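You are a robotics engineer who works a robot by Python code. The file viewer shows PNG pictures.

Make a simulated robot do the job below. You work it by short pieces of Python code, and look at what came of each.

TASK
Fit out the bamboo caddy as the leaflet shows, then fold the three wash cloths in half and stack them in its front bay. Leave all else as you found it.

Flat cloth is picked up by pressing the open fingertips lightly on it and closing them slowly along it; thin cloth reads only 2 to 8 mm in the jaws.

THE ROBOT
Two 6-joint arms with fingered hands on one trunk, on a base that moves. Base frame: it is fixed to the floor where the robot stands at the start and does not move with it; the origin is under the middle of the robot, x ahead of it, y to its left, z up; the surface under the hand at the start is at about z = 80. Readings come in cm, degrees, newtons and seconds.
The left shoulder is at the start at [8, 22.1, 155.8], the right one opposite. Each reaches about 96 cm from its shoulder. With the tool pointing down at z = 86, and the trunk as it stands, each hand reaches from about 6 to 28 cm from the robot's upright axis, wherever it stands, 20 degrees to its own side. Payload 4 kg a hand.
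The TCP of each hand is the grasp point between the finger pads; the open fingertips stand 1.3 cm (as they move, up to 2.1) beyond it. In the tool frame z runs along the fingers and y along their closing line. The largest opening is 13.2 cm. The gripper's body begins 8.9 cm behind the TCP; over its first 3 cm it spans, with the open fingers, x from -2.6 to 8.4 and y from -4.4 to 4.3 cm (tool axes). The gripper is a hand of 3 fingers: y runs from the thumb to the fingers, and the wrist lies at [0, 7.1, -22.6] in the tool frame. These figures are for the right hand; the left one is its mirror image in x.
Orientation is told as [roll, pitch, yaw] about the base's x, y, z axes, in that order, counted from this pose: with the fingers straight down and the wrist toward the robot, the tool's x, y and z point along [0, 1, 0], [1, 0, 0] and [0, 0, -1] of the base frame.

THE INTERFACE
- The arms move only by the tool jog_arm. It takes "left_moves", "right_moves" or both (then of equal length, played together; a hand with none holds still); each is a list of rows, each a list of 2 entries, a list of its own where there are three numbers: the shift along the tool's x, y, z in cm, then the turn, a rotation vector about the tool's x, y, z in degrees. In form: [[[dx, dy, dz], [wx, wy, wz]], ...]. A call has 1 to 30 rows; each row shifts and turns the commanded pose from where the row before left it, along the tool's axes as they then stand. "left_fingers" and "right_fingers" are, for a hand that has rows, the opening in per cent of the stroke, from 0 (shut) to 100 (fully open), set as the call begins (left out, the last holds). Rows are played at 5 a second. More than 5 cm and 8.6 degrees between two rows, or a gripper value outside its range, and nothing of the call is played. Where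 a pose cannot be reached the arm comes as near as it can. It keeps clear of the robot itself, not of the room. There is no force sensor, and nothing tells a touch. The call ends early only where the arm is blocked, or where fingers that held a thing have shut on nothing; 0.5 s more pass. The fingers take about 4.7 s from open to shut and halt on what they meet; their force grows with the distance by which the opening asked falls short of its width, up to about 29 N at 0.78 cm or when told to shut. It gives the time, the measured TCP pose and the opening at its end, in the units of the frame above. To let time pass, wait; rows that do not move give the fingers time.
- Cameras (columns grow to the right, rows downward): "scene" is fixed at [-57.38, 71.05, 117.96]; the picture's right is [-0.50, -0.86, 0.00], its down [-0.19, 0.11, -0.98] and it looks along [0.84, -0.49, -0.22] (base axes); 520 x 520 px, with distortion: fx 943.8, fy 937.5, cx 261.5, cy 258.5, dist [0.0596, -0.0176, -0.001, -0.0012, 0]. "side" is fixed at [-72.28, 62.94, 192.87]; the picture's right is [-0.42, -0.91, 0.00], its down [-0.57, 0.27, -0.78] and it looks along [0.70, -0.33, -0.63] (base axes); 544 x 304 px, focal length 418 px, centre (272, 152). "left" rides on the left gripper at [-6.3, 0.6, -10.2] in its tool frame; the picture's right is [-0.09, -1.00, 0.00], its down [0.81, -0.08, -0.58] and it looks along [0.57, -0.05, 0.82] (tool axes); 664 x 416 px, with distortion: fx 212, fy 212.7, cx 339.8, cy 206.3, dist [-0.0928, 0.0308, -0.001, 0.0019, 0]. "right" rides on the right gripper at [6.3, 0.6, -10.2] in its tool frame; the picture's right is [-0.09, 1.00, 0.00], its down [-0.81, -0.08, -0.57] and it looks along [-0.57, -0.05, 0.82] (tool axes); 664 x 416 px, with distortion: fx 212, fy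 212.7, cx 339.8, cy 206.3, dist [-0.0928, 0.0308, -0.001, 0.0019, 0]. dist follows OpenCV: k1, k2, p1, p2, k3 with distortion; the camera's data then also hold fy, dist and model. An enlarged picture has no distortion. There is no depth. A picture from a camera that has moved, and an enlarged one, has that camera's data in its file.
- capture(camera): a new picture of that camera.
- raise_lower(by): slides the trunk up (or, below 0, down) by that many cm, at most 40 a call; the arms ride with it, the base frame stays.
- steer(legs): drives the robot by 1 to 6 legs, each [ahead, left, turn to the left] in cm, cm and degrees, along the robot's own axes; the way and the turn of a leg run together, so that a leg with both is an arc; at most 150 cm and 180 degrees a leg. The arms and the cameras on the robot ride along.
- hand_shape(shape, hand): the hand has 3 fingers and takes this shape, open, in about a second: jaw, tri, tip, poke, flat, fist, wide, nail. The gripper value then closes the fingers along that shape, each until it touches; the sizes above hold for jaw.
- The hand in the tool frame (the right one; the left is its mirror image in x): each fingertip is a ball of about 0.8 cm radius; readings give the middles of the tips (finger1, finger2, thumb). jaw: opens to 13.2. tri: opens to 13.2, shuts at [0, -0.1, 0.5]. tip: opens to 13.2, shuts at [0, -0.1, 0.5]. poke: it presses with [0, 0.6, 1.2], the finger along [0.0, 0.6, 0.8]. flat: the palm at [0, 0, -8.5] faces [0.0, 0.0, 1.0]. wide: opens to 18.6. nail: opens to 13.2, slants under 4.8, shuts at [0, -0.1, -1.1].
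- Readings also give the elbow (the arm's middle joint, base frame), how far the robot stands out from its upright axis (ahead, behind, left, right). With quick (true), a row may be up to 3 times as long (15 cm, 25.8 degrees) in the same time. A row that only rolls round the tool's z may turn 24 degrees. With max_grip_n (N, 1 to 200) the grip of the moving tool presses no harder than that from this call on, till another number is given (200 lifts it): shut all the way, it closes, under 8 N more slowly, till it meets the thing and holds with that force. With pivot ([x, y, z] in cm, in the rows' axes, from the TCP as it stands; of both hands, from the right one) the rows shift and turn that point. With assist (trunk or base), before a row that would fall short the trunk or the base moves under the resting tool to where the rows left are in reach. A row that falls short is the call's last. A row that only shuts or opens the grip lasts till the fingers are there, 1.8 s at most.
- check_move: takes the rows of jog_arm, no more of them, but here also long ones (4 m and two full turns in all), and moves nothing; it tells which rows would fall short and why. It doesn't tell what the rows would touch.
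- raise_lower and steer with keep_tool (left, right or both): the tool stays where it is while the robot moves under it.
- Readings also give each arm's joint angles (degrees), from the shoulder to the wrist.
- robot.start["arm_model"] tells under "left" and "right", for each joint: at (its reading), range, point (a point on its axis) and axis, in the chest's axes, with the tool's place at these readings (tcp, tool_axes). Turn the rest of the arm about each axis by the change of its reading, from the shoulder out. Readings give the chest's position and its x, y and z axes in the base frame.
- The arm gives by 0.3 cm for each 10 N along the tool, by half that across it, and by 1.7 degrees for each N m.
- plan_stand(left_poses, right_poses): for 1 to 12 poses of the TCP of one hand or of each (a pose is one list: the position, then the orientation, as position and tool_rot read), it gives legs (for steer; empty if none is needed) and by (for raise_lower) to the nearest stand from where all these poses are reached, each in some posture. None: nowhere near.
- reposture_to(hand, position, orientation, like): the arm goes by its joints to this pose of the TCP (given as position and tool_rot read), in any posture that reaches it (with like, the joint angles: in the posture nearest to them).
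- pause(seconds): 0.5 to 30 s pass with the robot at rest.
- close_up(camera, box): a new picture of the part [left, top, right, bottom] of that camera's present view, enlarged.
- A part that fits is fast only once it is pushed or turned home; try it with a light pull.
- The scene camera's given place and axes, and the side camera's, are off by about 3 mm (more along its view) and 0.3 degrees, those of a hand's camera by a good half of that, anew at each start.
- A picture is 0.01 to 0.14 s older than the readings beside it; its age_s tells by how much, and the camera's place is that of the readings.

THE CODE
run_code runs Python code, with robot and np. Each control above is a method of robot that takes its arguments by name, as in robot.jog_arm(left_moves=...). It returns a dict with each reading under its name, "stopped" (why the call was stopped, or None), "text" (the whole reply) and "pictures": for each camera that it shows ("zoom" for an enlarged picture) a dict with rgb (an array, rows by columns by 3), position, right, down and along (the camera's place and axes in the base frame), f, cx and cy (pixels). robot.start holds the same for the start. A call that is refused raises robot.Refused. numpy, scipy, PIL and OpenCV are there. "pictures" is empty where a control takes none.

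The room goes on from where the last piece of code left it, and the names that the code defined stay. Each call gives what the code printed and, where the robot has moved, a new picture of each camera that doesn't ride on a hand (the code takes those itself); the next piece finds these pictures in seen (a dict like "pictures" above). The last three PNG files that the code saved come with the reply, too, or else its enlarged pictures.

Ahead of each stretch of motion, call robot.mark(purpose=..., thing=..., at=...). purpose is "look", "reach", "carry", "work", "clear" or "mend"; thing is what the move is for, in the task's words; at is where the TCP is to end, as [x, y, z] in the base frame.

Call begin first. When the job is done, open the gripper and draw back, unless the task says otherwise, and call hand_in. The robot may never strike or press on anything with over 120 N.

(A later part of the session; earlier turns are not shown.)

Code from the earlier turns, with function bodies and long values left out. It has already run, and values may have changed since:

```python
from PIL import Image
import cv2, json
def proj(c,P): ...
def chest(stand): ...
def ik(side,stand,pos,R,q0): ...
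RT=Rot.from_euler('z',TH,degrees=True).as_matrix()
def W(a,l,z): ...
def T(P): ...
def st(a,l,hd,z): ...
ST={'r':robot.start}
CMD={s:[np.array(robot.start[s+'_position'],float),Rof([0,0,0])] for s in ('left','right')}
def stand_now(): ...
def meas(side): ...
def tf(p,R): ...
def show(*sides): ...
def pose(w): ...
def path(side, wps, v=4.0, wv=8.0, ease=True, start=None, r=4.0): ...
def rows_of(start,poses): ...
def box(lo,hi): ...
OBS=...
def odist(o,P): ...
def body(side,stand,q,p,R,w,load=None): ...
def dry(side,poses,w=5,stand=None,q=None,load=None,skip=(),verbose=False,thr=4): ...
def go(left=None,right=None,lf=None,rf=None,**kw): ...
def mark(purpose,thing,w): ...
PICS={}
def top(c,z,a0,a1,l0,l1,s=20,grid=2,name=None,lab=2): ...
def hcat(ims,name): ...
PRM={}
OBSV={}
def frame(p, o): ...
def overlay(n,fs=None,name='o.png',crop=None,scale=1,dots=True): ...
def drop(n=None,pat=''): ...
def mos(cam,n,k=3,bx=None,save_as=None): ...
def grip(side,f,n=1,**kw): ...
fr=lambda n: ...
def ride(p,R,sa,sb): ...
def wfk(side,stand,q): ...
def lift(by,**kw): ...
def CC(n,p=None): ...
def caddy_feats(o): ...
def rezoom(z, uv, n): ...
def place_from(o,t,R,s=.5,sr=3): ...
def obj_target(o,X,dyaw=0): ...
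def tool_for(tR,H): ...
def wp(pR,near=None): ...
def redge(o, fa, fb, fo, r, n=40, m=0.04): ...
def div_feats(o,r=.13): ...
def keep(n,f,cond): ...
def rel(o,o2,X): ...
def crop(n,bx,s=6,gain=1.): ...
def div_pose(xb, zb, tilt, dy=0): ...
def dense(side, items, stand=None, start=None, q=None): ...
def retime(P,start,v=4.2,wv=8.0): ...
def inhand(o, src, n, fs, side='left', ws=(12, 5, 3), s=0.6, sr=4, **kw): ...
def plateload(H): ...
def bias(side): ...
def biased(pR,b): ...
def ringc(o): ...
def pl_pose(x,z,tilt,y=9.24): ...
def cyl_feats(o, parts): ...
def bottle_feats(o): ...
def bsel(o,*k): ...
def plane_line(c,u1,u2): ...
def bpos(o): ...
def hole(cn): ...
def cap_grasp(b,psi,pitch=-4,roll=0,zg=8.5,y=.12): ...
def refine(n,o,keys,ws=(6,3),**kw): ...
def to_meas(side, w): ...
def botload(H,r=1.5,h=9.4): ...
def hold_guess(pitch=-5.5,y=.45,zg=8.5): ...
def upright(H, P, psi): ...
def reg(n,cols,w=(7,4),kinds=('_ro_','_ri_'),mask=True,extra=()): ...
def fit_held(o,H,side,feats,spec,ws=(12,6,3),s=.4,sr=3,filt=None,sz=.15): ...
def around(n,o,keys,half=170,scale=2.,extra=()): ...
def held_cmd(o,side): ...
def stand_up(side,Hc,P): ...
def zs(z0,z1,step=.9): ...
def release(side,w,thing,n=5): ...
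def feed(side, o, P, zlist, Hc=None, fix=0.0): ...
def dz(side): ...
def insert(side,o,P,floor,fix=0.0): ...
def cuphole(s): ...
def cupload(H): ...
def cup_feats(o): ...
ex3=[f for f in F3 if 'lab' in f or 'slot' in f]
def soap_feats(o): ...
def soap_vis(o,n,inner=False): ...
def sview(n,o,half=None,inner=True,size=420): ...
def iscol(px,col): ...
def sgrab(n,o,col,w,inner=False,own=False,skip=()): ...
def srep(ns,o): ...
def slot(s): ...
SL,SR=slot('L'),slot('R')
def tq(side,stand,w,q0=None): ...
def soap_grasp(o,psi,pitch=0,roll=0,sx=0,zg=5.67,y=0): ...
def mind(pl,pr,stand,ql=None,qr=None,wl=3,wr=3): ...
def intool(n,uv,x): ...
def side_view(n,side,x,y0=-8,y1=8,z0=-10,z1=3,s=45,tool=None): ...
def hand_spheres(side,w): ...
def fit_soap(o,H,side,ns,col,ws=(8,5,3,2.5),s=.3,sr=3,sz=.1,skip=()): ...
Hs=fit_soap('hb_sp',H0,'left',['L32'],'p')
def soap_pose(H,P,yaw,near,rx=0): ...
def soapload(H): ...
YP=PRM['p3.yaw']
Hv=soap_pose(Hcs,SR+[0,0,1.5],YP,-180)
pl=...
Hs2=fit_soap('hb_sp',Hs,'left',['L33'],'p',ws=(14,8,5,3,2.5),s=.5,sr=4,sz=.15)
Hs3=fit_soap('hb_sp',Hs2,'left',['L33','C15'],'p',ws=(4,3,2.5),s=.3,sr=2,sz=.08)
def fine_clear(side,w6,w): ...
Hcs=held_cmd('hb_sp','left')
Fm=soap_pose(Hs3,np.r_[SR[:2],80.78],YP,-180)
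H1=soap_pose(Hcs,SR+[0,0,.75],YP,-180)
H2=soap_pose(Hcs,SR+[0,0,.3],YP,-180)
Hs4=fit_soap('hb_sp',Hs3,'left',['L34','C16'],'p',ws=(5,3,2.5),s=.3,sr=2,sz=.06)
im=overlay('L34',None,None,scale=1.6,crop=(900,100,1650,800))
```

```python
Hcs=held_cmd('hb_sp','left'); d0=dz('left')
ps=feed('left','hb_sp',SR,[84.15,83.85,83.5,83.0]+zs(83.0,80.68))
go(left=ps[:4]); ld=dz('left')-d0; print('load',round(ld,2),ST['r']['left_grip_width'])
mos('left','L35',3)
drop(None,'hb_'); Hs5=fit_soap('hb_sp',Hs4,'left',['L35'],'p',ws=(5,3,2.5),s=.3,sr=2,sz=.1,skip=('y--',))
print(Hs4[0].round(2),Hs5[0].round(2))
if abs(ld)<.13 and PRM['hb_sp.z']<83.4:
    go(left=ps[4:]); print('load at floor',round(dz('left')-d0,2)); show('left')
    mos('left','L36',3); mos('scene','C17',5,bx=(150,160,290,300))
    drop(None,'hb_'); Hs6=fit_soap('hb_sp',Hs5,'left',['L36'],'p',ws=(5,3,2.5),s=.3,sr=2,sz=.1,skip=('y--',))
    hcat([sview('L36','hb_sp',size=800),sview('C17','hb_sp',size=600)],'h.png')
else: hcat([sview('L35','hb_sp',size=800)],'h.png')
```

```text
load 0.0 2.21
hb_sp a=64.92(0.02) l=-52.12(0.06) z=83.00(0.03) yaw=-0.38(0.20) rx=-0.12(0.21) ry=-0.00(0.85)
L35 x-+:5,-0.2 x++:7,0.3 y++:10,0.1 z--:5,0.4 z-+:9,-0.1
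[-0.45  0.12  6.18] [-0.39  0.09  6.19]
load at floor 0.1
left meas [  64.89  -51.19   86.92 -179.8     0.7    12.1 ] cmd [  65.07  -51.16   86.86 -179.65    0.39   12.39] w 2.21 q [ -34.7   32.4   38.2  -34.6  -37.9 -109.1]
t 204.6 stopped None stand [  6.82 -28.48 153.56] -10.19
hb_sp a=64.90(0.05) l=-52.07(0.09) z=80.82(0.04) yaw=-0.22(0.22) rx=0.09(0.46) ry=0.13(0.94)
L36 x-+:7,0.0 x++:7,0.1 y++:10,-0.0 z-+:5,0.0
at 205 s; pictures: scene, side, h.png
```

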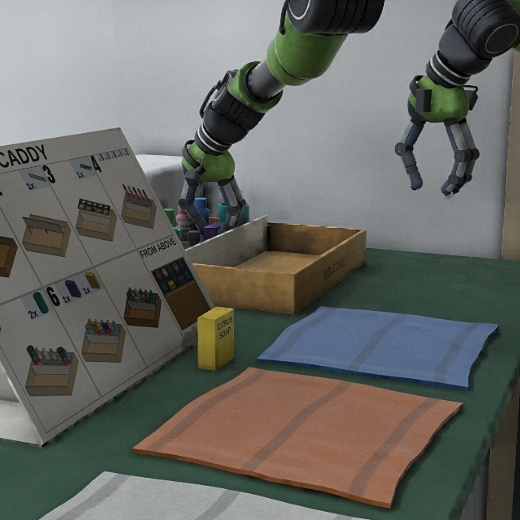

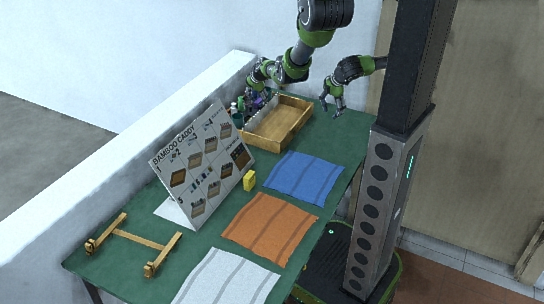

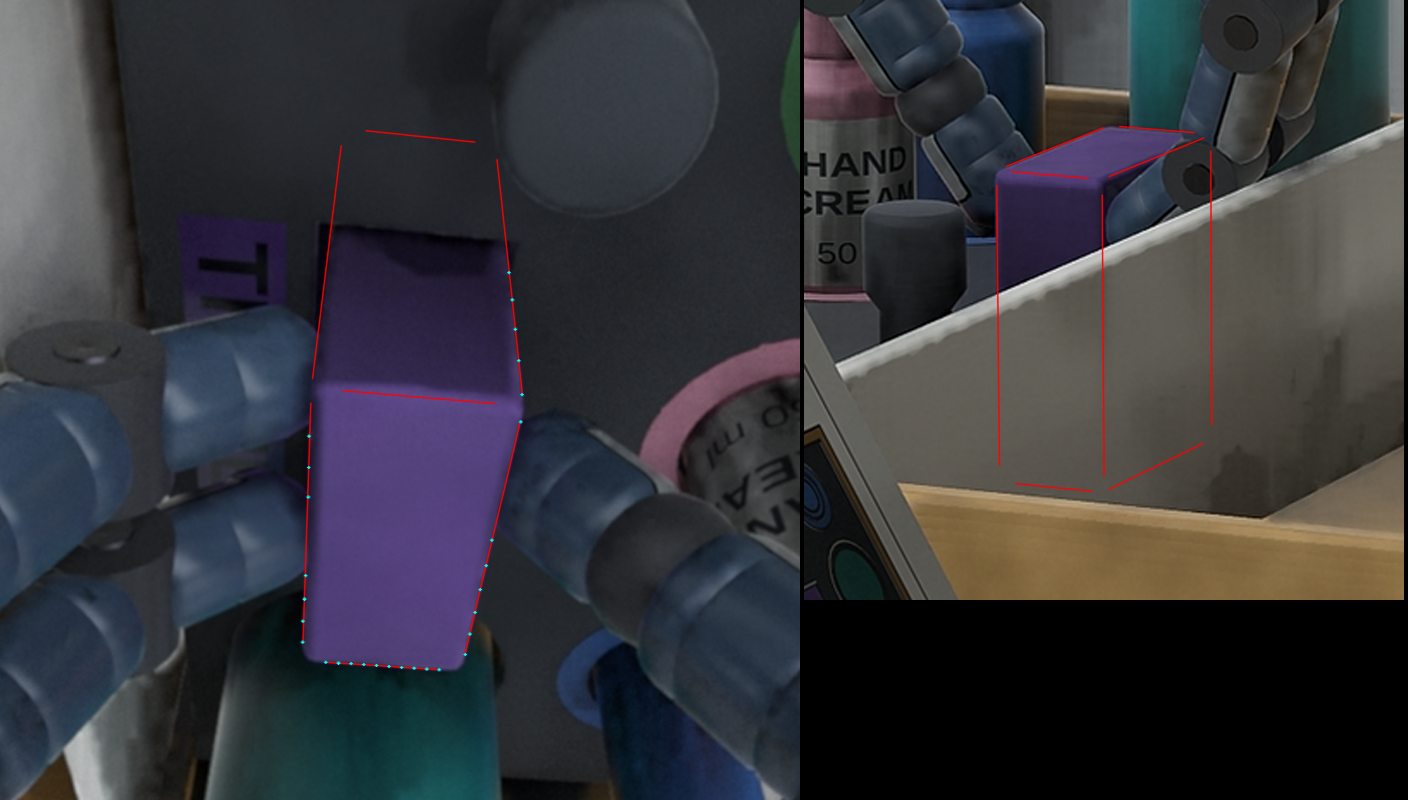

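```python
for roll in (-6,-8,-11):
    G=soap_grasp('sy',-180.9,0,roll,sx=.7,zg=5.77,y=.0); p,R=pose(G); t,Rd=frame(PRM,'sy'); H=(R.T@(t-p),R.T@Rd)
    Fm=soap_pose(H,np.r_[SL[:2],80.78],YP,-180); print(roll,G,Fm,fine_clear('left',Fm,2.24),fine_clear('left',Fm,2.9))
    for S_ in [(6.9,-20.5,-10.2,153.55),(6.9,-21.5,-8,153.55),(6.9,-22,-5,153.55)]:
        s=st(*S_); print('  ',S_,tq('left',s,G),tq('left',s,G+[0,0,9,0,0,0]),tq('left',s,Fm))
print(proj(CC('C17'),W(*SL)+[0,0,4]),CC('C17')['rgb'].shape)
print({k:v for k,v in ST['r'].items() if k not in('text','pictures') and not k.startswith(('left','right'))})
mos('right','R30',3)
a=top(CC('R30'),80.5,8,46,-38,0,s=20,grid=2); b=top(CC('L20'),80.5,8,46,-10,25,s=20,grid=2)
mos('scene','C18',3); mos('side','S6',4,bx=(140,130,360,304))
Image.fromarray(np.vstack([top(CC('C18'),80.5,8,46,-38,56,s=16),top(CC('S6'),80.5,8,46,-38,56,s=16)])).save('t2.png')
hcat([a,b],'t1.png')
```

```text
-6 [  43.28   -6.49   86.21 -180.9     0.     -6.  ] [  64.91  -41.45   87.   -180.32   -0.     -5.99] {'div': 0.53, 'white': 0.34} {'div': 0.33, 'white': 0.22}
   (6.9, -20.5, -10.2, 153.55) [ -16.  -27.  107.  -28.  -48. -144.] e0.0 m28(j5) [ -16.  -29.  123.  -23.  -60. -152.] e0.0 m20(j5) [ -38.   47.   12.  -50.  -43. -102.] e0.9 m10(j2)
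   (6.9, -21.5, -8, 153.55) [ -16.  -26.  106.  -26.  -47. -147.] e0.0 m25(j5) [ -15.  -29.  123.  -22.  -60. -154.] e0.0 m18(j5) [ -39.   47.   12.  -50.  -42. -102.] e1.0 m10(j2)
   (6.9, -22, -5, 153.55) [ -17.  -25.  105.  -25.  -47. -149.] e0.0 m23(j5) [ -17.  -27.  122.  -21.  -60. -156.] e0.0 m16(j5) [ -41.   47.   12.  -50.  -41. -103.] e1.5 m10(j2)
-8 [  43.28   -6.51   86.2  -180.9     0.     -8.  ] [  64.91  -41.47   87.   -180.32   -0.     -7.99] {'div': 0.5, 'white': 0.43} {'div': 0.3, 'white': 0.31}
   (6.9, -20.5, -10.2, 153.55) [ -18.  -26.  106.  -31.  -50. -142.] e0.0 m30(j5) [ -18.  -29.  123.  -26.  -62. -150.] e0.0 m22(j5) [ -38.   47.   12.  -50.  -44. -102.] e1.3 m10(j2)
   (6.9, -21.5, -8, 153.55) [ -18.  -26.  106.  -29.  -49. -145.] e0.0 m27(j5) [ -18.  -28.  122.  -24.  -61. -153.] e0.0 m19(j5) [ -39.   47.   12.  -50.  -43. -103.] e1.4 m10(j2)
   (6.9, -22, -5, 153.55) [ -19.  -24.  105.  -28.  -49. -147.] e0.0 m25(j5) [ -19.  -26.  121.  -24.  -62. -154.] e0.0 m18(j5) [ -42.   47.   12.  -50.  -42. -103.] e1.8 m10(j2)
-11 [  43.28   -6.53   86.2  -180.9     0.    -11.  ] [  64.91  -41.49   86.99 -180.32   -0.    -10.99] {'div': 0.46, 'white': 0.57} {'div': 0.26, 'white': 0.46}
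   (6.9, -20.5, -10.2, 153.55) [ -21.  -26.  105.  -34.  -53. -139.] e0.0 m33(j5) [ -21.  -28.  122.  -30.  -65. -148.] e0.0 m24(j5) [ -39.   47.   12.  -51.  -46. -103.] e1.9 m10(j2)
   (6.9, -21.5, -8, 153.55) [ -21.  -25.  105.  -33.  -51. -142.] e0.0 m30(j5) [ -21.  -27.  121.  -28.  -64. -151.] e0.0 m21(j5) [ -40.   47.   12.  -51.  -45. -103.] e2.0 m10(j2)
   (6.9, -22, -5, 153.55) [ -22.  -24.  104.  -32.  -51. -144.] e0.0 m28(j5) [ -22.  -26.  121.  -28.  -64. -152.] e0.0 m20(j5) [ -42.   47.   12.  -51.  -44. -103.] e2.4 m10(j2)
[180.27 361.65] (703, 702, 3)
{'stopped': None, 'time': 204.6, 'trunk travel left (down, up)': [-78.8, 5.2], 'robot x, y, heading': [22.79, -18.07, 27.1], 'stands out': [67.0, 29.0, 32.0, 49.0], 'chest position': [23.19, -18.21, 153.56], 'chest axes': [[0.8885, 0.4588, -0.0014], [-0.4588, 0.8885, 0.001], [0.0017, -0.0002, 1.0]]}
at 205 s; pictures: t2.png, t1.png
```

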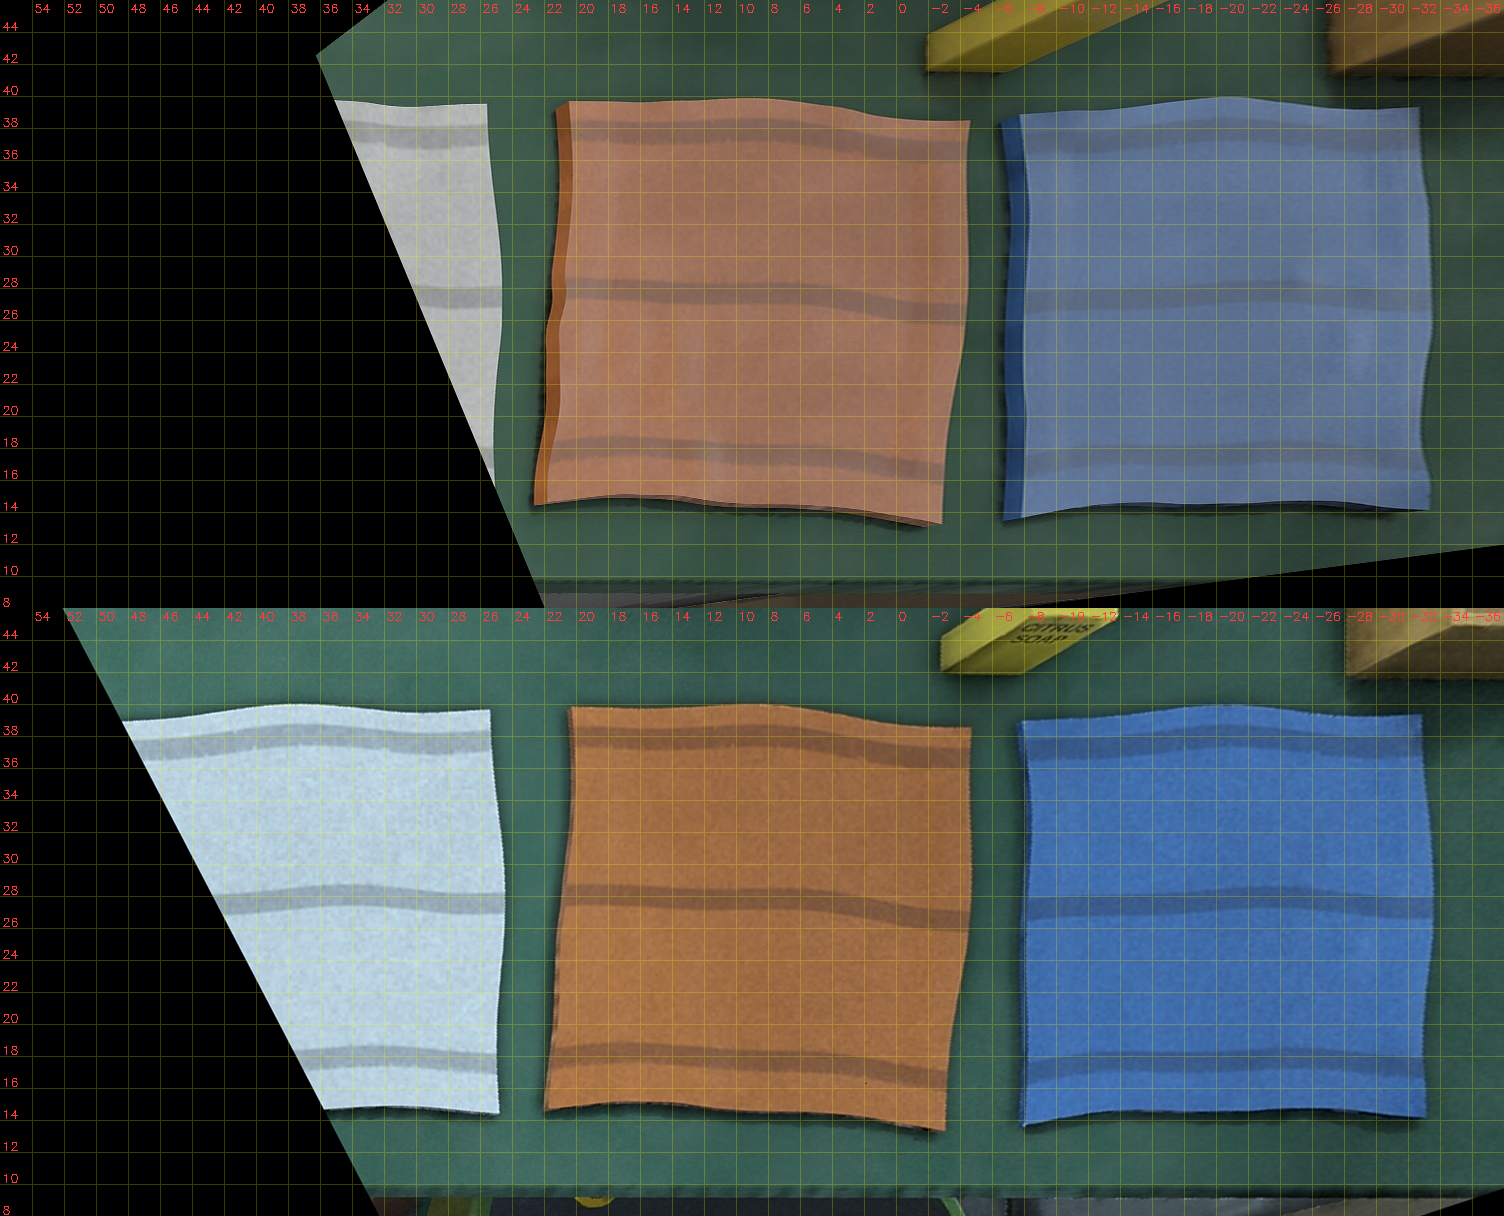

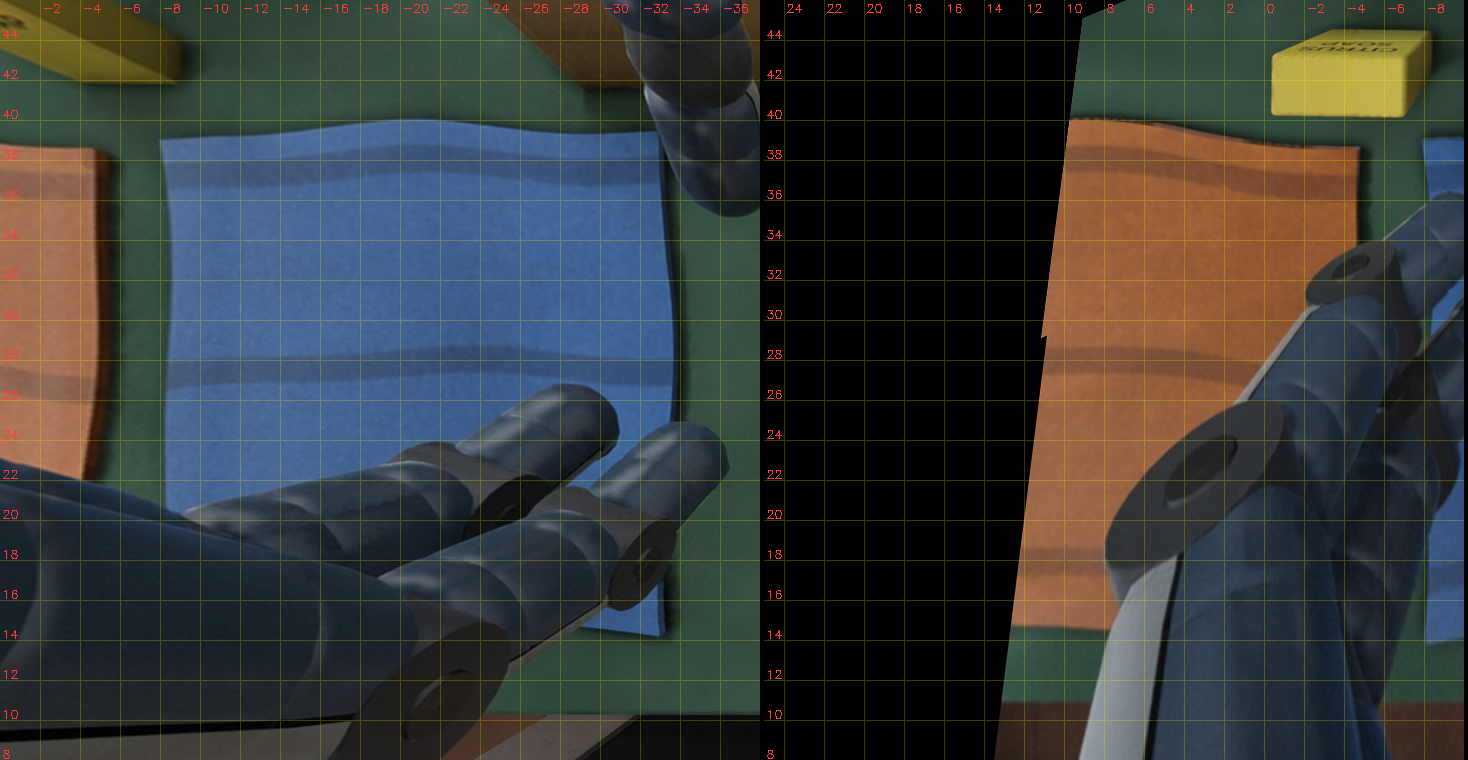

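```python
s=stand_now()
for roll in (-8,-11):
    G=soap_grasp('sy',-180.9,0,roll,sx=.7,zg=5.77,y=.0); p,R=pose(G); t,Rd=frame(PRM,'sy'); H=(R.T@(t-p),R.T@Rd); Fm=soap_pose(H,np.r_[SL[:2],80.78],YP,-180)
    print(roll,tq('left',s,G),tq('left',s,G+[0,0,5,0,0,0]),tq('left',s,G+[0,-5,9,0,0,0]),tq('left',s,Fm))
def elb(side,stand,w):
    c,Rc=chest(stand); p=Rc.T@(W(*w[:3])-c); sg=1 if side=='left' else -1; az=np.degrees(np.arctan2(p[1]-22*sg,p[0]-14)); best=None
    for e in (50,120):
        q,er=ik(side,stand,*pose(w),[np.clip(sg*az,-100,100),20 if e==50 else -30,e,-20,-60,-140])
        if best is None or er<best[1]-1e-3: best=(q,er)
    P,rad=body(side,stand,best[0],*pose(w),3); return '%s e%.1f lmin%.0f'%(best[0].round(0),best[1],(P[:,1]-rad).min())
print('bay')
for S_ in [(7,-28.3,-10,153.5),(7,-34,-10,153.5),(7,-38,-10,153.5),(7,-38,0,153.5),(7,-41,-10,153.5),(7,-38,-10,158)]:
    s=st(*S_); print(S_)
    for nm,a,z,pt in (('in',38,93,0),('down',54,83,0),('down-10',54,83,-10)):
        print('   ',nm,'L',elb('left',s,(a,-38.4,z,-180,pt,0)),'R',elb('right',s,(a,-54.4,z,180,pt,0)))
```

```text
-8 [   6.  -30.  108.  -13.  -39. -172.] e0.0 m0(j5) [   5.  -32.  117.  -14.  -47. -172.] e0.3 m0(j5) [ -10.  -31.  124.  -21.  -58. -158.] e0.0 m14(j5) [ -33.   29.   44.  -40.  -53. -121.] e0.0 m42(j2)
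-11 [   2.  -29.  107.  -20.  -41. -166.] e0.0 m6(j5) [   2.  -31.  117.  -18.  -48. -169.] e0.0 m3(j5) [ -13.  -30.  123.  -26.  -60. -155.] e0.0 m17(j5) [ -34.   32.   39.  -43.  -54. -120.] e0.0 m37(j2)
bay
(7, -28.3, -10, 153.5)
    in L [ -58.   -8.  104.  -37.  -81. -111.] e0.0 lmin-44 R [ -11.  -29.  119.   -9.  -50. -172.] e2.5 lmin-64
    down L [ -37.    8.   69.  -36.  -53. -117.] e0.0 lmin-44 R [ -10.   -1.   80.   -9.  -38. -172.] e2.2 lmin-64
    down-10 L [ -33.   12.   65.  -24.  -57. -127.] e0.0 lmin-44 R [ -10.    5.   74.   -8.  -49. -172.] e2.5 lmin-64
(7, -34, -10, 153.5)
    in L [ -54.  -16.  111.  -36.  -77. -114.] e0.0 lmin-44 R [ -18.  -28.  119.   -7.  -52. -170.] e0.0 lmin-66
    down L [ -31.    1.   77.  -33.  -51. -124.] e0.0 lmin-44 R [ -15.   -1.   80.   -5.  -39. -172.] e0.1 lmin-64
    down-10 L [ -28.    6.   73.  -21.  -56. -134.] e0.0 lmin-44 R [ -15.    5.   74.   -5.  -49. -172.] e0.5 lmin-64
(7, -38, -10, 153.5)
    in L [ -50.  -22.  115.  -35.  -74. -116.] e0.0 lmin-44 R [ -29.  -27.  118.  -15.  -54. -156.] e0.0 lmin-72
    down L [ -26.   -3.   81.  -30.  -49. -130.] e0.0 lmin-44 R [ -21.   -0.   79.  -11.  -40. -163.] e0.0 lmin-67
    down-10 L [ -23.    2.   78.  -19.  -55. -140.] e0.0 lmin-44 R [ -20.    6.   73.   -6.  -50. -167.] e0.0 lmin-67
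(7, -38, 0, 153.5)
    in L [ -55.  -16.  111.  -33.  -72. -121.] e0.0 lmin-44 R [ -20.  -33.  122.  -16.  -52. -154.] e0.0 lmin-73
    down L [ -35.    4.   74.  -30.  -48. -130.] e0.0 lmin-44 R [ -10.   -7.   85.  -10.  -40. -164.] e0.0 lmin-67
    down-10 L [ -32.    9.   69.  -19.  -54. -140.] e0.0 lmin-44 R [  -9.   -1.   81.   -6.  -51. -168.] e0.0 lmin-66
(7, -41, -10, 153.5)
    in L [ -46.  -26.  118.  -34.  -70. -119.] e0.0 lmin-44 R [ -36.  -25.  117.  -20.  -57. -148.] e0.0 lmin-76
    down L [ -22.   -5.   84.  -28.  -47. -134.] e0.0 lmin-44 R [ -25.    1.   78.  -15.  -41. -156.] e0.0 lmin-70
    down-10 L [ -19.   -0.   80.  -17.  -55. -144.] e0.0 lmin-44 R [ -24.    7.   72.   -9.  -50. -162.] e0.0 lmin-70
(7, -38, -10, 158)
    in L [ -50.  -21.  107.  -37.  -68. -112.] e0.0 lmin-44 R [ -29.  -26.  110.  -17.  -47. -154.] e0.0 lmin-72
    down L [ -26.    0.   70.  -35.  -42. -123.] e0.0 lmin-44 R [ -21.    3.   67.  -13.  -31. -160.] e0.0 lmin-67
    down-10 L [ -23.    5.   66.  -21.  -47. -136.] e0.0 lmin-44 R [ -20.    9.   61.   -7.  -41. -166.] e0.0 lmin-67
at 205 s; pictures: none, as the robot has not moved
```

```python
for S_ in [(7,-28.4,-10,153.5),(7,-24.5,-10,153.5),(7,-21,-10,153.5),(7,-21,-10,158),(3,-24.5,-10,153.5),(0,-24.5,-10,153.5),(7,-21,0,153.5),(0,-21,0,153.5)]:
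    s=st(*S_); print(S_)
    for nm,a,z,pt in (('pinch',26.9,81.2,0),('up',28,94,0),('carry',33,97,0)):
        print('   ',nm,'L',elb('left',s,(a,-12.6,z,-180,pt,0)),'R',elb('right',s,(a,-28.6,z,180,pt,0)))
```

```text
(7, -28.4, -10, 153.5)
    pinch L [-68. -44. 104. -46. -60. -78.] e0.0 lmin-18 R [-79. -17.  91. -41. -65. -96.] e0.0 lmin-65
    up L [ -55.  -53.  130.  -40.  -64. -101.] e0.0 lmin-18 R [ -77.  -20.  116.  -37.  -80. -111.] e0.0 lmin-67
    carry L [ -22.  -48.  134.  -25.  -53. -139.] e0.0 lmin-18 R [ -67.  -16.  118.  -33.  -79. -123.] e0.0 lmin-64
(7, -24.5, -10, 153.5)
    pinch L [-73. -39. 103. -44. -66. -77.] e0.0 lmin-18 R [-76. -22.  95. -42. -62. -98.] e0.0 lmin-64
    up L [-66. -47. 129. -40. -75. -96.] e0.0 lmin-18 R [ -73.  -26.  119.  -36.  -76. -114.] e0.0 lmin-66
    carry L [ -40.  -44.  133.  -33.  -65. -123.] e0.0 lmin-18 R [ -62.  -21.  122.  -32.  -76. -126.] e0.0 lmin-62
(7, -21, -10, 153.5)
    pinch L [-75. -35. 102. -43. -70. -78.] e0.0 lmin-18 R [ -71.  -27.   98.  -42.  -57. -100.] e0.0 lmin-62
    up L [-70. -41. 127. -40. -80. -95.] e0.0 lmin-18 R [ -68.  -31.  122.  -35.  -72. -117.] e0.0 lmin-64
    carry L [ -49.  -39.  131.  -35.  -73. -116.] e0.0 lmin-18 R [ -57.  -26.  124.  -29.  -71. -131.] e0.0 lmin-60
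(7, -21, -10, 158)
    pinch L [-75. -31.  91. -45. -65. -73.] e0.0 lmin-18 R [-71. -23.  87. -45. -52. -94.] e0.0 lmin-61
    up L [-70. -39. 119. -41. -75. -91.] e0.0 lmin-18 R [ -68.  -30.  114.  -37.  -66. -112.] e0.0 lmin-64
    carry L [ -49.  -38.  123.  -37.  -67. -112.] e0.0 lmin-18 R [ -57.  -26.  117.  -31.  -65. -127.] e0.0 lmin-60
(3, -24.5, -10, 153.5)
    pinch L [-49. -37. 103. -44. -52. -97.] e0.0 lmin-18 R [ -67.  -19.   93.  -40.  -56. -106.] e0.0 lmin-62
    up L [ -44.  -44.  128.  -36.  -63. -116.] e0.0 lmin-18 R [ -64.  -22.  117.  -33.  -72. -122.] e0.0 lmin-63
    carry L [ -27.  -39.  131.  -26.  -61. -137.] e0.0 lmin-18 R [ -56.  -17.  118.  -29.  -73. -133.] e0.0 lmin-60
(0, -24.5, -10, 153.5)
    pinch L [ -36.  -35.  102.  -41.  -45. -109.] e0.0 lmin-18 R [ -61.  -17.   91.  -38.  -53. -112.] e0.0 lmin-60
    up L [ -33.  -41.  127.  -30.  -59. -128.] e0.0 lmin-18 R [ -59.  -20.  115.  -31.  -70. -127.] e0.0 lmin-61
    carry L [ -21.  -34.  129.  -22.  -61. -145.] e0.0 lmin-18 R [ -51.  -14.  116.  -26.  -72. -137.] e0.0 lmin-58
(7, -21, 0, 153.5)
    pinch L [-71. -31. 100. -43. -62. -90.] e0.0 lmin-18 R [-72. -30. 100. -43. -63. -90.] e0.0 lmin-64
    up L [ -67.  -37.  125.  -38.  -74. -107.] e0.0 lmin-18 R [ -68.  -35.  125.  -38.  -76. -107.] e0.0 lmin-67
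    carry L [ -52.  -33.  128.  -32.  -71. -125.] e0.0 lmin-18 R [ -53.  -31.  128.  -33.  -73. -123.] e0.0 lmin-63
(0, -21, 0, 153.5)
    pinch L [ -49.  -26.   98.  -39.  -50. -110.] e0.0 lmin-18 R [ -51.  -25.   97.  -40.  -52. -109.] e0.0 lmin-60
    up L [ -47.  -30.  122.  -31.  -65. -127.] e0.0 lmin-18 R [ -49.  -29.  121.  -32.  -67. -125.] e0.0 lmin-61
    carry L [ -37.  -24.  123.  -25.  -68. -140.] e0.0 lmin-18 R [ -39.  -23.  123.  -26.  -69. -138.] e0.0 lmin-57
at 205 s; pictures: none, as the robot has not moved
```

```python
OBS['purpleS']=box((63.6,-54.7,80),(66.1,-49.5,87.2)); OBS['yellow']=box((42.1,-8.35,80),(44.5,-3.15,86.45))
Gy=soap_grasp('sy',-180.9,0,-12,sx=.65,zg=5.75,y=.0); print(Gy)
w0=wp(CMD['left']); b=np.r_[bias('left')[0]@RT,0,0,0]; print(b)
Hy=Gy+b+[0,0,2.6,0,0,0]
pl=path('left',[w0+[0,.4,6.5,0,0,0],np.r_[47.5,-27,94.5,-178,0,-6],Hy+[0,-1,3.2,0,0,0],Hy],r=[3,6,2.5],v=4.2)
dry('left',pl,w=3.0,skip=('purpleS',)); print(mind(pl,[tuple(CMD['right'])],stand_now()))
r=robot.check_move(left_moves=rows_of(CMD['left'],pl+[pose(Gy+b)])); print(r['text'][:300])
if r['text'].startswith('every row'):
    release('left',2.9,'purple soap',n=2); print(ST['r']['left_grip_width'])
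    mark('reach','yellow soap',Gy)
    go(left=pl); show('left')
    mos('left','L37',3); mos('scene','C19',4,bx=(140,150,330,390))
    hcat([sview('L37','sy',size=700),cv2.resize(PICS['C19']['rgb'].astype('uint8'),None,fx=.9,fy=.9)],'h.png')
```

```text
[  43.28   -6.49   86.18 -180.9     0.    -12.  ]
[ 0.18  0.03 -0.06  0.    0.    0.  ]
left n 16 ikerr 0.00 margin (5.5, 5, 15) maxdq 14 qend [   1.  -30.  112.  -21.  -45. -167.] {'pink': (0.2, 0, 14), 'yellow': (1.0, 15, 21), 'green': (1.7, 0, 11), 'divider': (1.1, 0, 16), 'plate': (2.7, 0, 22), 'knob': (2.9, 0, 22), 'cupR': (3.5, 0, 21)}
[10.9, 10.9, 11.4, 11.2, 11.1, 11.1, 11.1, 11.2, 10.8, 11.6, 13.5, 16.0, 18.7, 21.6, 22.5, 22.8]
every row is in reach
left fingertips at the last pose, as now bent (base frame): [[36.2, 21.4, 86.0], [37.5, 19.4, 85.5], [39.9, 22.6, 85.9]]
2.85
left meas [ 43.37  -6.43  88.85 178.9    0.1  -12.2 ] cmd [ 43.46  -6.45  88.72 179.1    0.   -12.  ] w 3.01 q [   0.4  -30.7  112.7  -21.5  -44.8 -165.5]
t 210.3 stopped None stand [  6.67 -28.34 153.55] -10.2
at 210 s; pictures: scene, side, h.png
```

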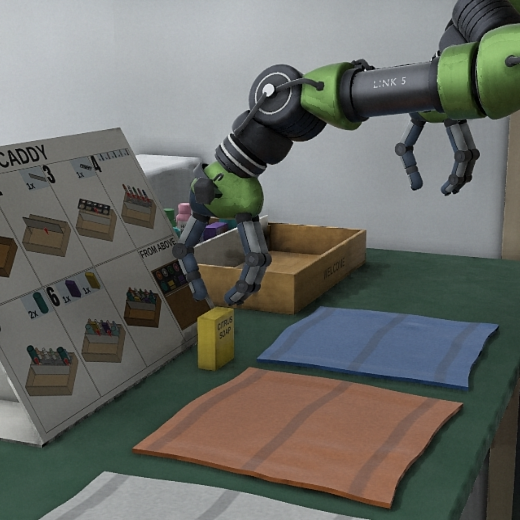

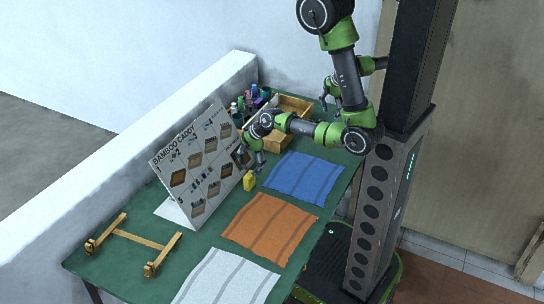

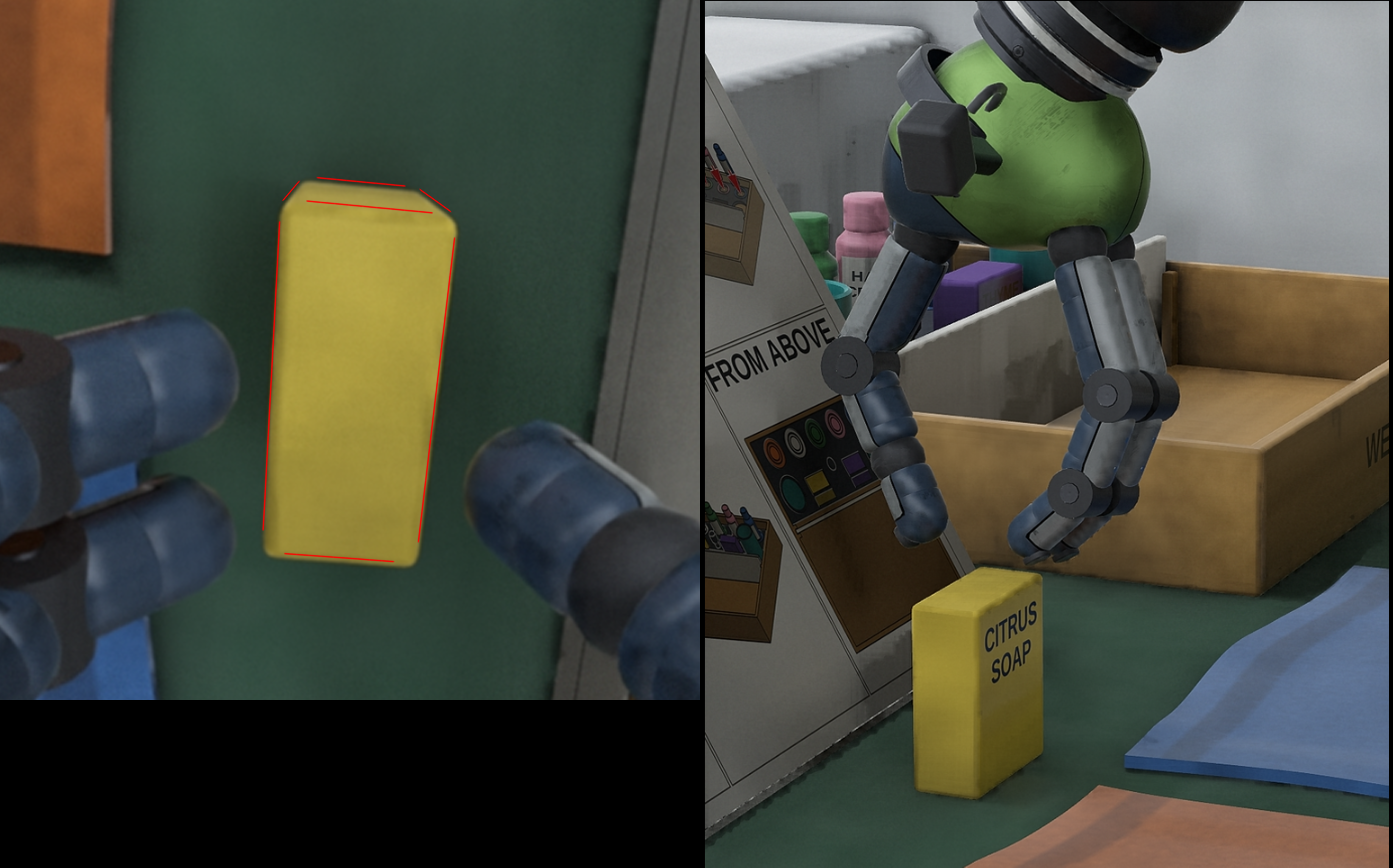

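```python
G=Gy+np.r_[bias('left')[0]@RT,0,0,0]+[0,-.05,0,0,0,0]
mark('reach','yellow soap',Gy)
go(left=path('left',[G],v=1.5)); grip('left',0,1,max_grip_n=6); show('left')
mos('left','L38',3); mos('scene','C20',5,bx=(150,250,290,390))
p,R=meas('left'); t,Rd=frame(PRM,'sy'); H0=(R.T@(t-p),R.T@Rd)
drop(None,'hb_'); Hs=fit_soap('hb_sy',H0,'left',['L38','C20'],'y')
hcat([sview('L38','hb_sy',size=800),sview('C20','hb_sy',size=600)],'h.png')
Hcs=held_cmd('hb_sy','left'); Hv=soap_pose(Hcs,SL+[0,0,1.3],YP,-180); w0=wp(CMD['left'],-180); print(w0,Hv); OBS.pop('yellow',None)
pl=path('left',[w0+[0,-1.5,6.5,0,0,0],np.r_[48.5,-25,95.3,Hv[3:]],np.r_[56,-38.5,96,Hv[3:]],Hv+[0,0,4.5,0,0,0],Hv],r=[3,6,4,1.6],v=4.2)
dry('left',pl,w=2.27,load=soapload(Hcs))
for p in pl: print(tf(*p))
r=robot.check_move(left_moves=rows_of(CMD['left'],pl)); print(r['text'][:300])
```

```text
left meas [ 43.35  -6.55  86.24 178.9    0.1  -12.2 ] cmd [ 43.37  -6.56  86.05 179.1    0.   -12.  ] w 2.05 q [   0.   -29.5  107.6  -23.4  -41.3 -162.7]
t 212.6 stopped None stand [  6.67 -28.34 153.55] -10.2
hb_sy a=43.33(0.01) l=-5.76(0.01) z=79.94(0.01) yaw=-1.47(0.16) rx=0.97(0.13) ry=0.13(0.12)
L38 x-+:4,-0.8 x++:8,0.5 y--:10,0.1 y++:10,-0.9 z--:10,-0.1 z-+:10,0.2
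C20 x--:10,-0.4 x++:10,0.2 y--:10,0.7 y++:8,-0.1 z-+:10,0.4 z+-:7,-0.1
[  43.37   -6.56   86.05 -180.9     0.    -12.  ] [  65.07  -41.5    91.4  -179.72   -0.97  -11.88]
left n 15 ikerr 0.00 margin (8.8, 5, 0) maxdq 11 qend [ -34.   30.   50.  -38.  -62. -128.] {'table': (1.2, 0, 38), 'leaflet': (3.7, 6, 32), 'cadL': (3.3, 7, 36), 'white': (1.7, 14, 20), 'green': (3.3, 14, 17), 'divider': (2.4, 11, 30), 'plate': (1.2, 14, 30), 'knob': (2.1, 13, 40), 'cupL': (0.8, 11, 32)}
[ 43.37  -6.88  87.41 179.1    0.   -12.  ]
[ 43.38  -7.53  90.13 179.1   -0.   -12.  ]
[ 44.01 -10.17  92.84 179.25  -0.12 -11.99]
[ 45.15 -13.94  93.5  179.51  -0.34 -11.96]
[ 46.3  -17.72  94.12 179.77  -0.55 -11.93]
[  47.49  -21.49   94.71 -179.98   -0.75  -11.91]
[  48.93  -25.19   95.17 -179.81   -0.89  -11.89]
[  50.64  -28.79   95.48 -179.73   -0.96  -11.88]
[  52.55  -32.3    95.68 -179.72   -0.97  -11.88]
[  54.53  -35.77   95.86 -179.72   -0.97  -11.88]
[  57.34  -38.57   95.96 -179.72   -0.97  -11.88]
[  60.99  -40.15   95.95 -179.72   -0.97  -11.88]
[  64.7   -41.37   95.51 -179.72   -0.97  -11.88]
[  65.07  -41.5    92.8  -179.72   -0.97  -11.88]
[  65.07  -41.5    91.4  -179.72   -0.97  -11.88]
every row is in reach
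left fingertips at the last pose, as now bent (base frame): [[74.5, 6.4, 91.2], [75.9, 4.5, 90.7], [78.1, 7.7, 91.0]]
at 213 s; pictures: scene, side, h.png
```

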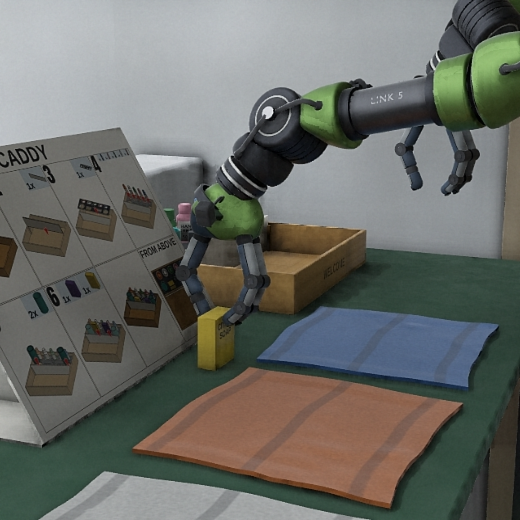

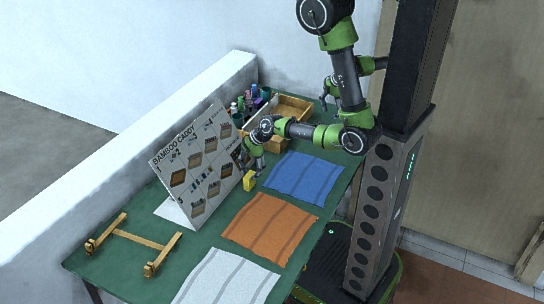

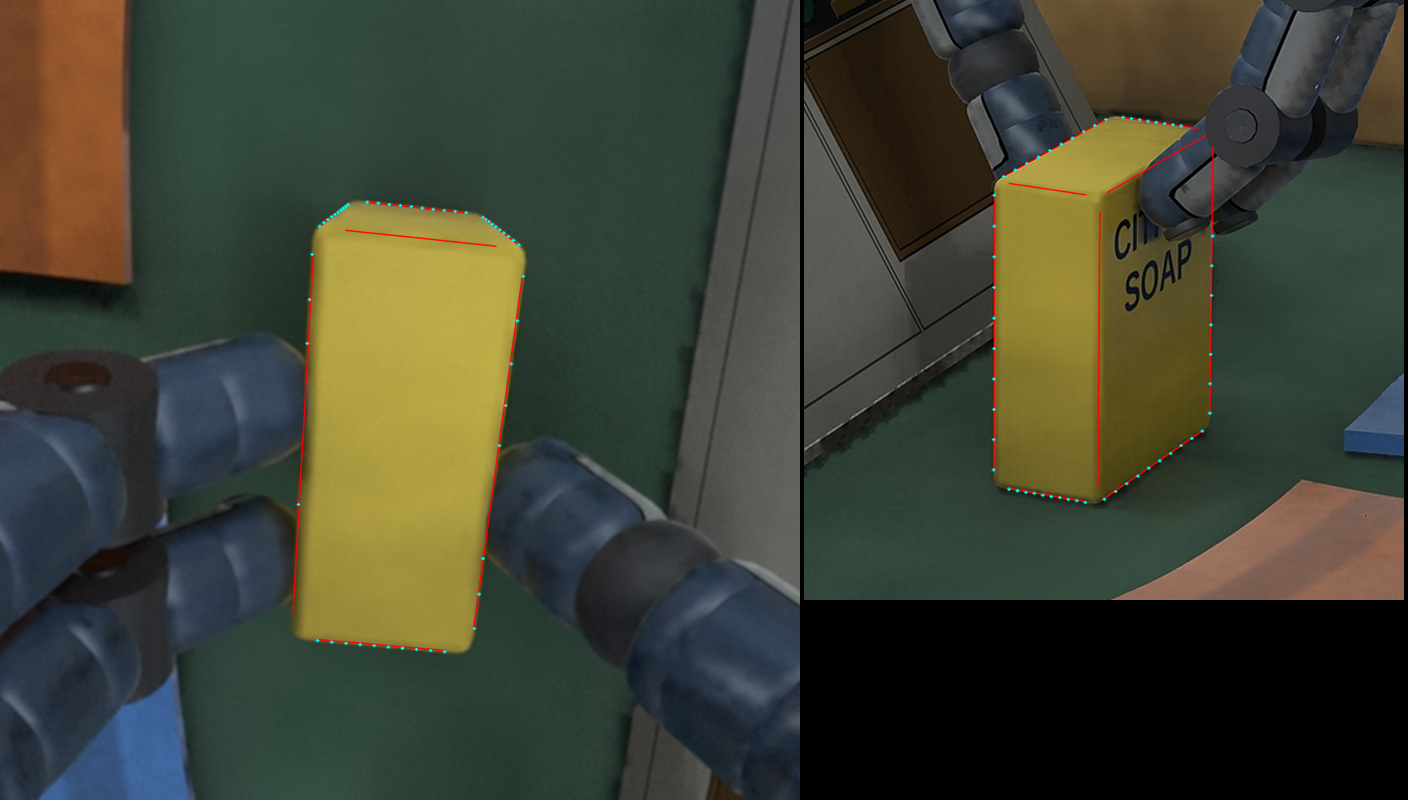

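```python
Hv=soap_pose(Hcs,SL+[0,0,1.1],YP,-180)
pl=path('left',[w0+[0,-1.5,6.5,0,0,0],np.r_[48,-25,95.3,Hv[3:]],np.r_[55.5,-40.8,96,Hv[3:]],Hv+[0,0,4.8,0,0,0],Hv],r=[3,6,4,1.6],v=4.2)
dry('left',pl,w=2.27,load=soapload(Hcs))
mark('carry','yellow soap',Hv-[0,0,4.3,0,0,0])
go(left=pl); show('left')
mos('left','L39',3); mos('scene','C21',5,bx=(130,160,270,300))
reg('L39',['white','green'],extra=['p3_labLh0'],w=(5,3),kinds=('_ro_',)); print([round(PRM['L39.%d'%i],3) for i in range(6)],[k[1] for k in OBSV if k[0]=='L39'])
drop(None,'hb_'); Hs2=fit_soap('hb_sy',Hs,'left',['L39','C21'],'y',ws=(12,8,5,3,2.5),s=.5,sr=4,sz=.15); print(SL)
im=overlay('L39',soap_vis('hb_sy','L39',True)+ex3+['p3_ro_white','p3_ro_green','p3_ro_orange','p3_cupL'],None,scale=1); Image.fromarray(im).resize((1400,893)).save('l39.png')
hcat([sview('L39','hb_sy',size=800),sview('C21','hb_sy',size=600)],'h.png')
```

```text
left n 15 ikerr 0.00 margin (8.8, 5, 0) maxdq 10 qend [ -34.   30.   50.  -39.  -62. -127.] {'table': (1.3, 0, 38), 'cadL': (3.2, 6, 40), 'white': (1.6, 14, 17), 'green': (3.3, 14, 17), 'divider': (2.4, 11, 30), 'plate': (1.0, 14, 30), 'knob': (2.1, 13, 40), 'cupL': (1.8, 11, 32)}
left meas [  64.86  -41.52   91.23 -180.     -0.8   -12.2 ] cmd [  65.07  -41.5    91.2  -179.72   -0.97  -11.88] w 2.08 q [ -34.1   28.7   52.5  -38.7  -63.1 -127.7]
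t 216.9 stopped None stand [  6.85 -28.5  153.55] -10.2
[np.float64(0.021), np.float64(0.032), np.float64(-0.012), np.float64(0.012), np.float64(-0.027), np.float64(0.015)] ['p3_ro_white', 'p3_ro_green', 'p3_labLh0']
hb_sy a=64.70(0.02) l=-40.79(0.01) z=84.98(0.01) yaw=-0.10(0.27) rx=-0.61(0.22) ry=-0.01(0.14)
L39 x++:8,-0.2 y--:7,-0.2 y++:10,-0.3 z--:4,-0.2 z-+:10,0.3
C21 x++:10,-0.0 y++:5,0.1 z-+:3,0.6
[ 64.91 -40.71  83.99]
at 217 s; pictures: scene, side, l39.png, h.png
```

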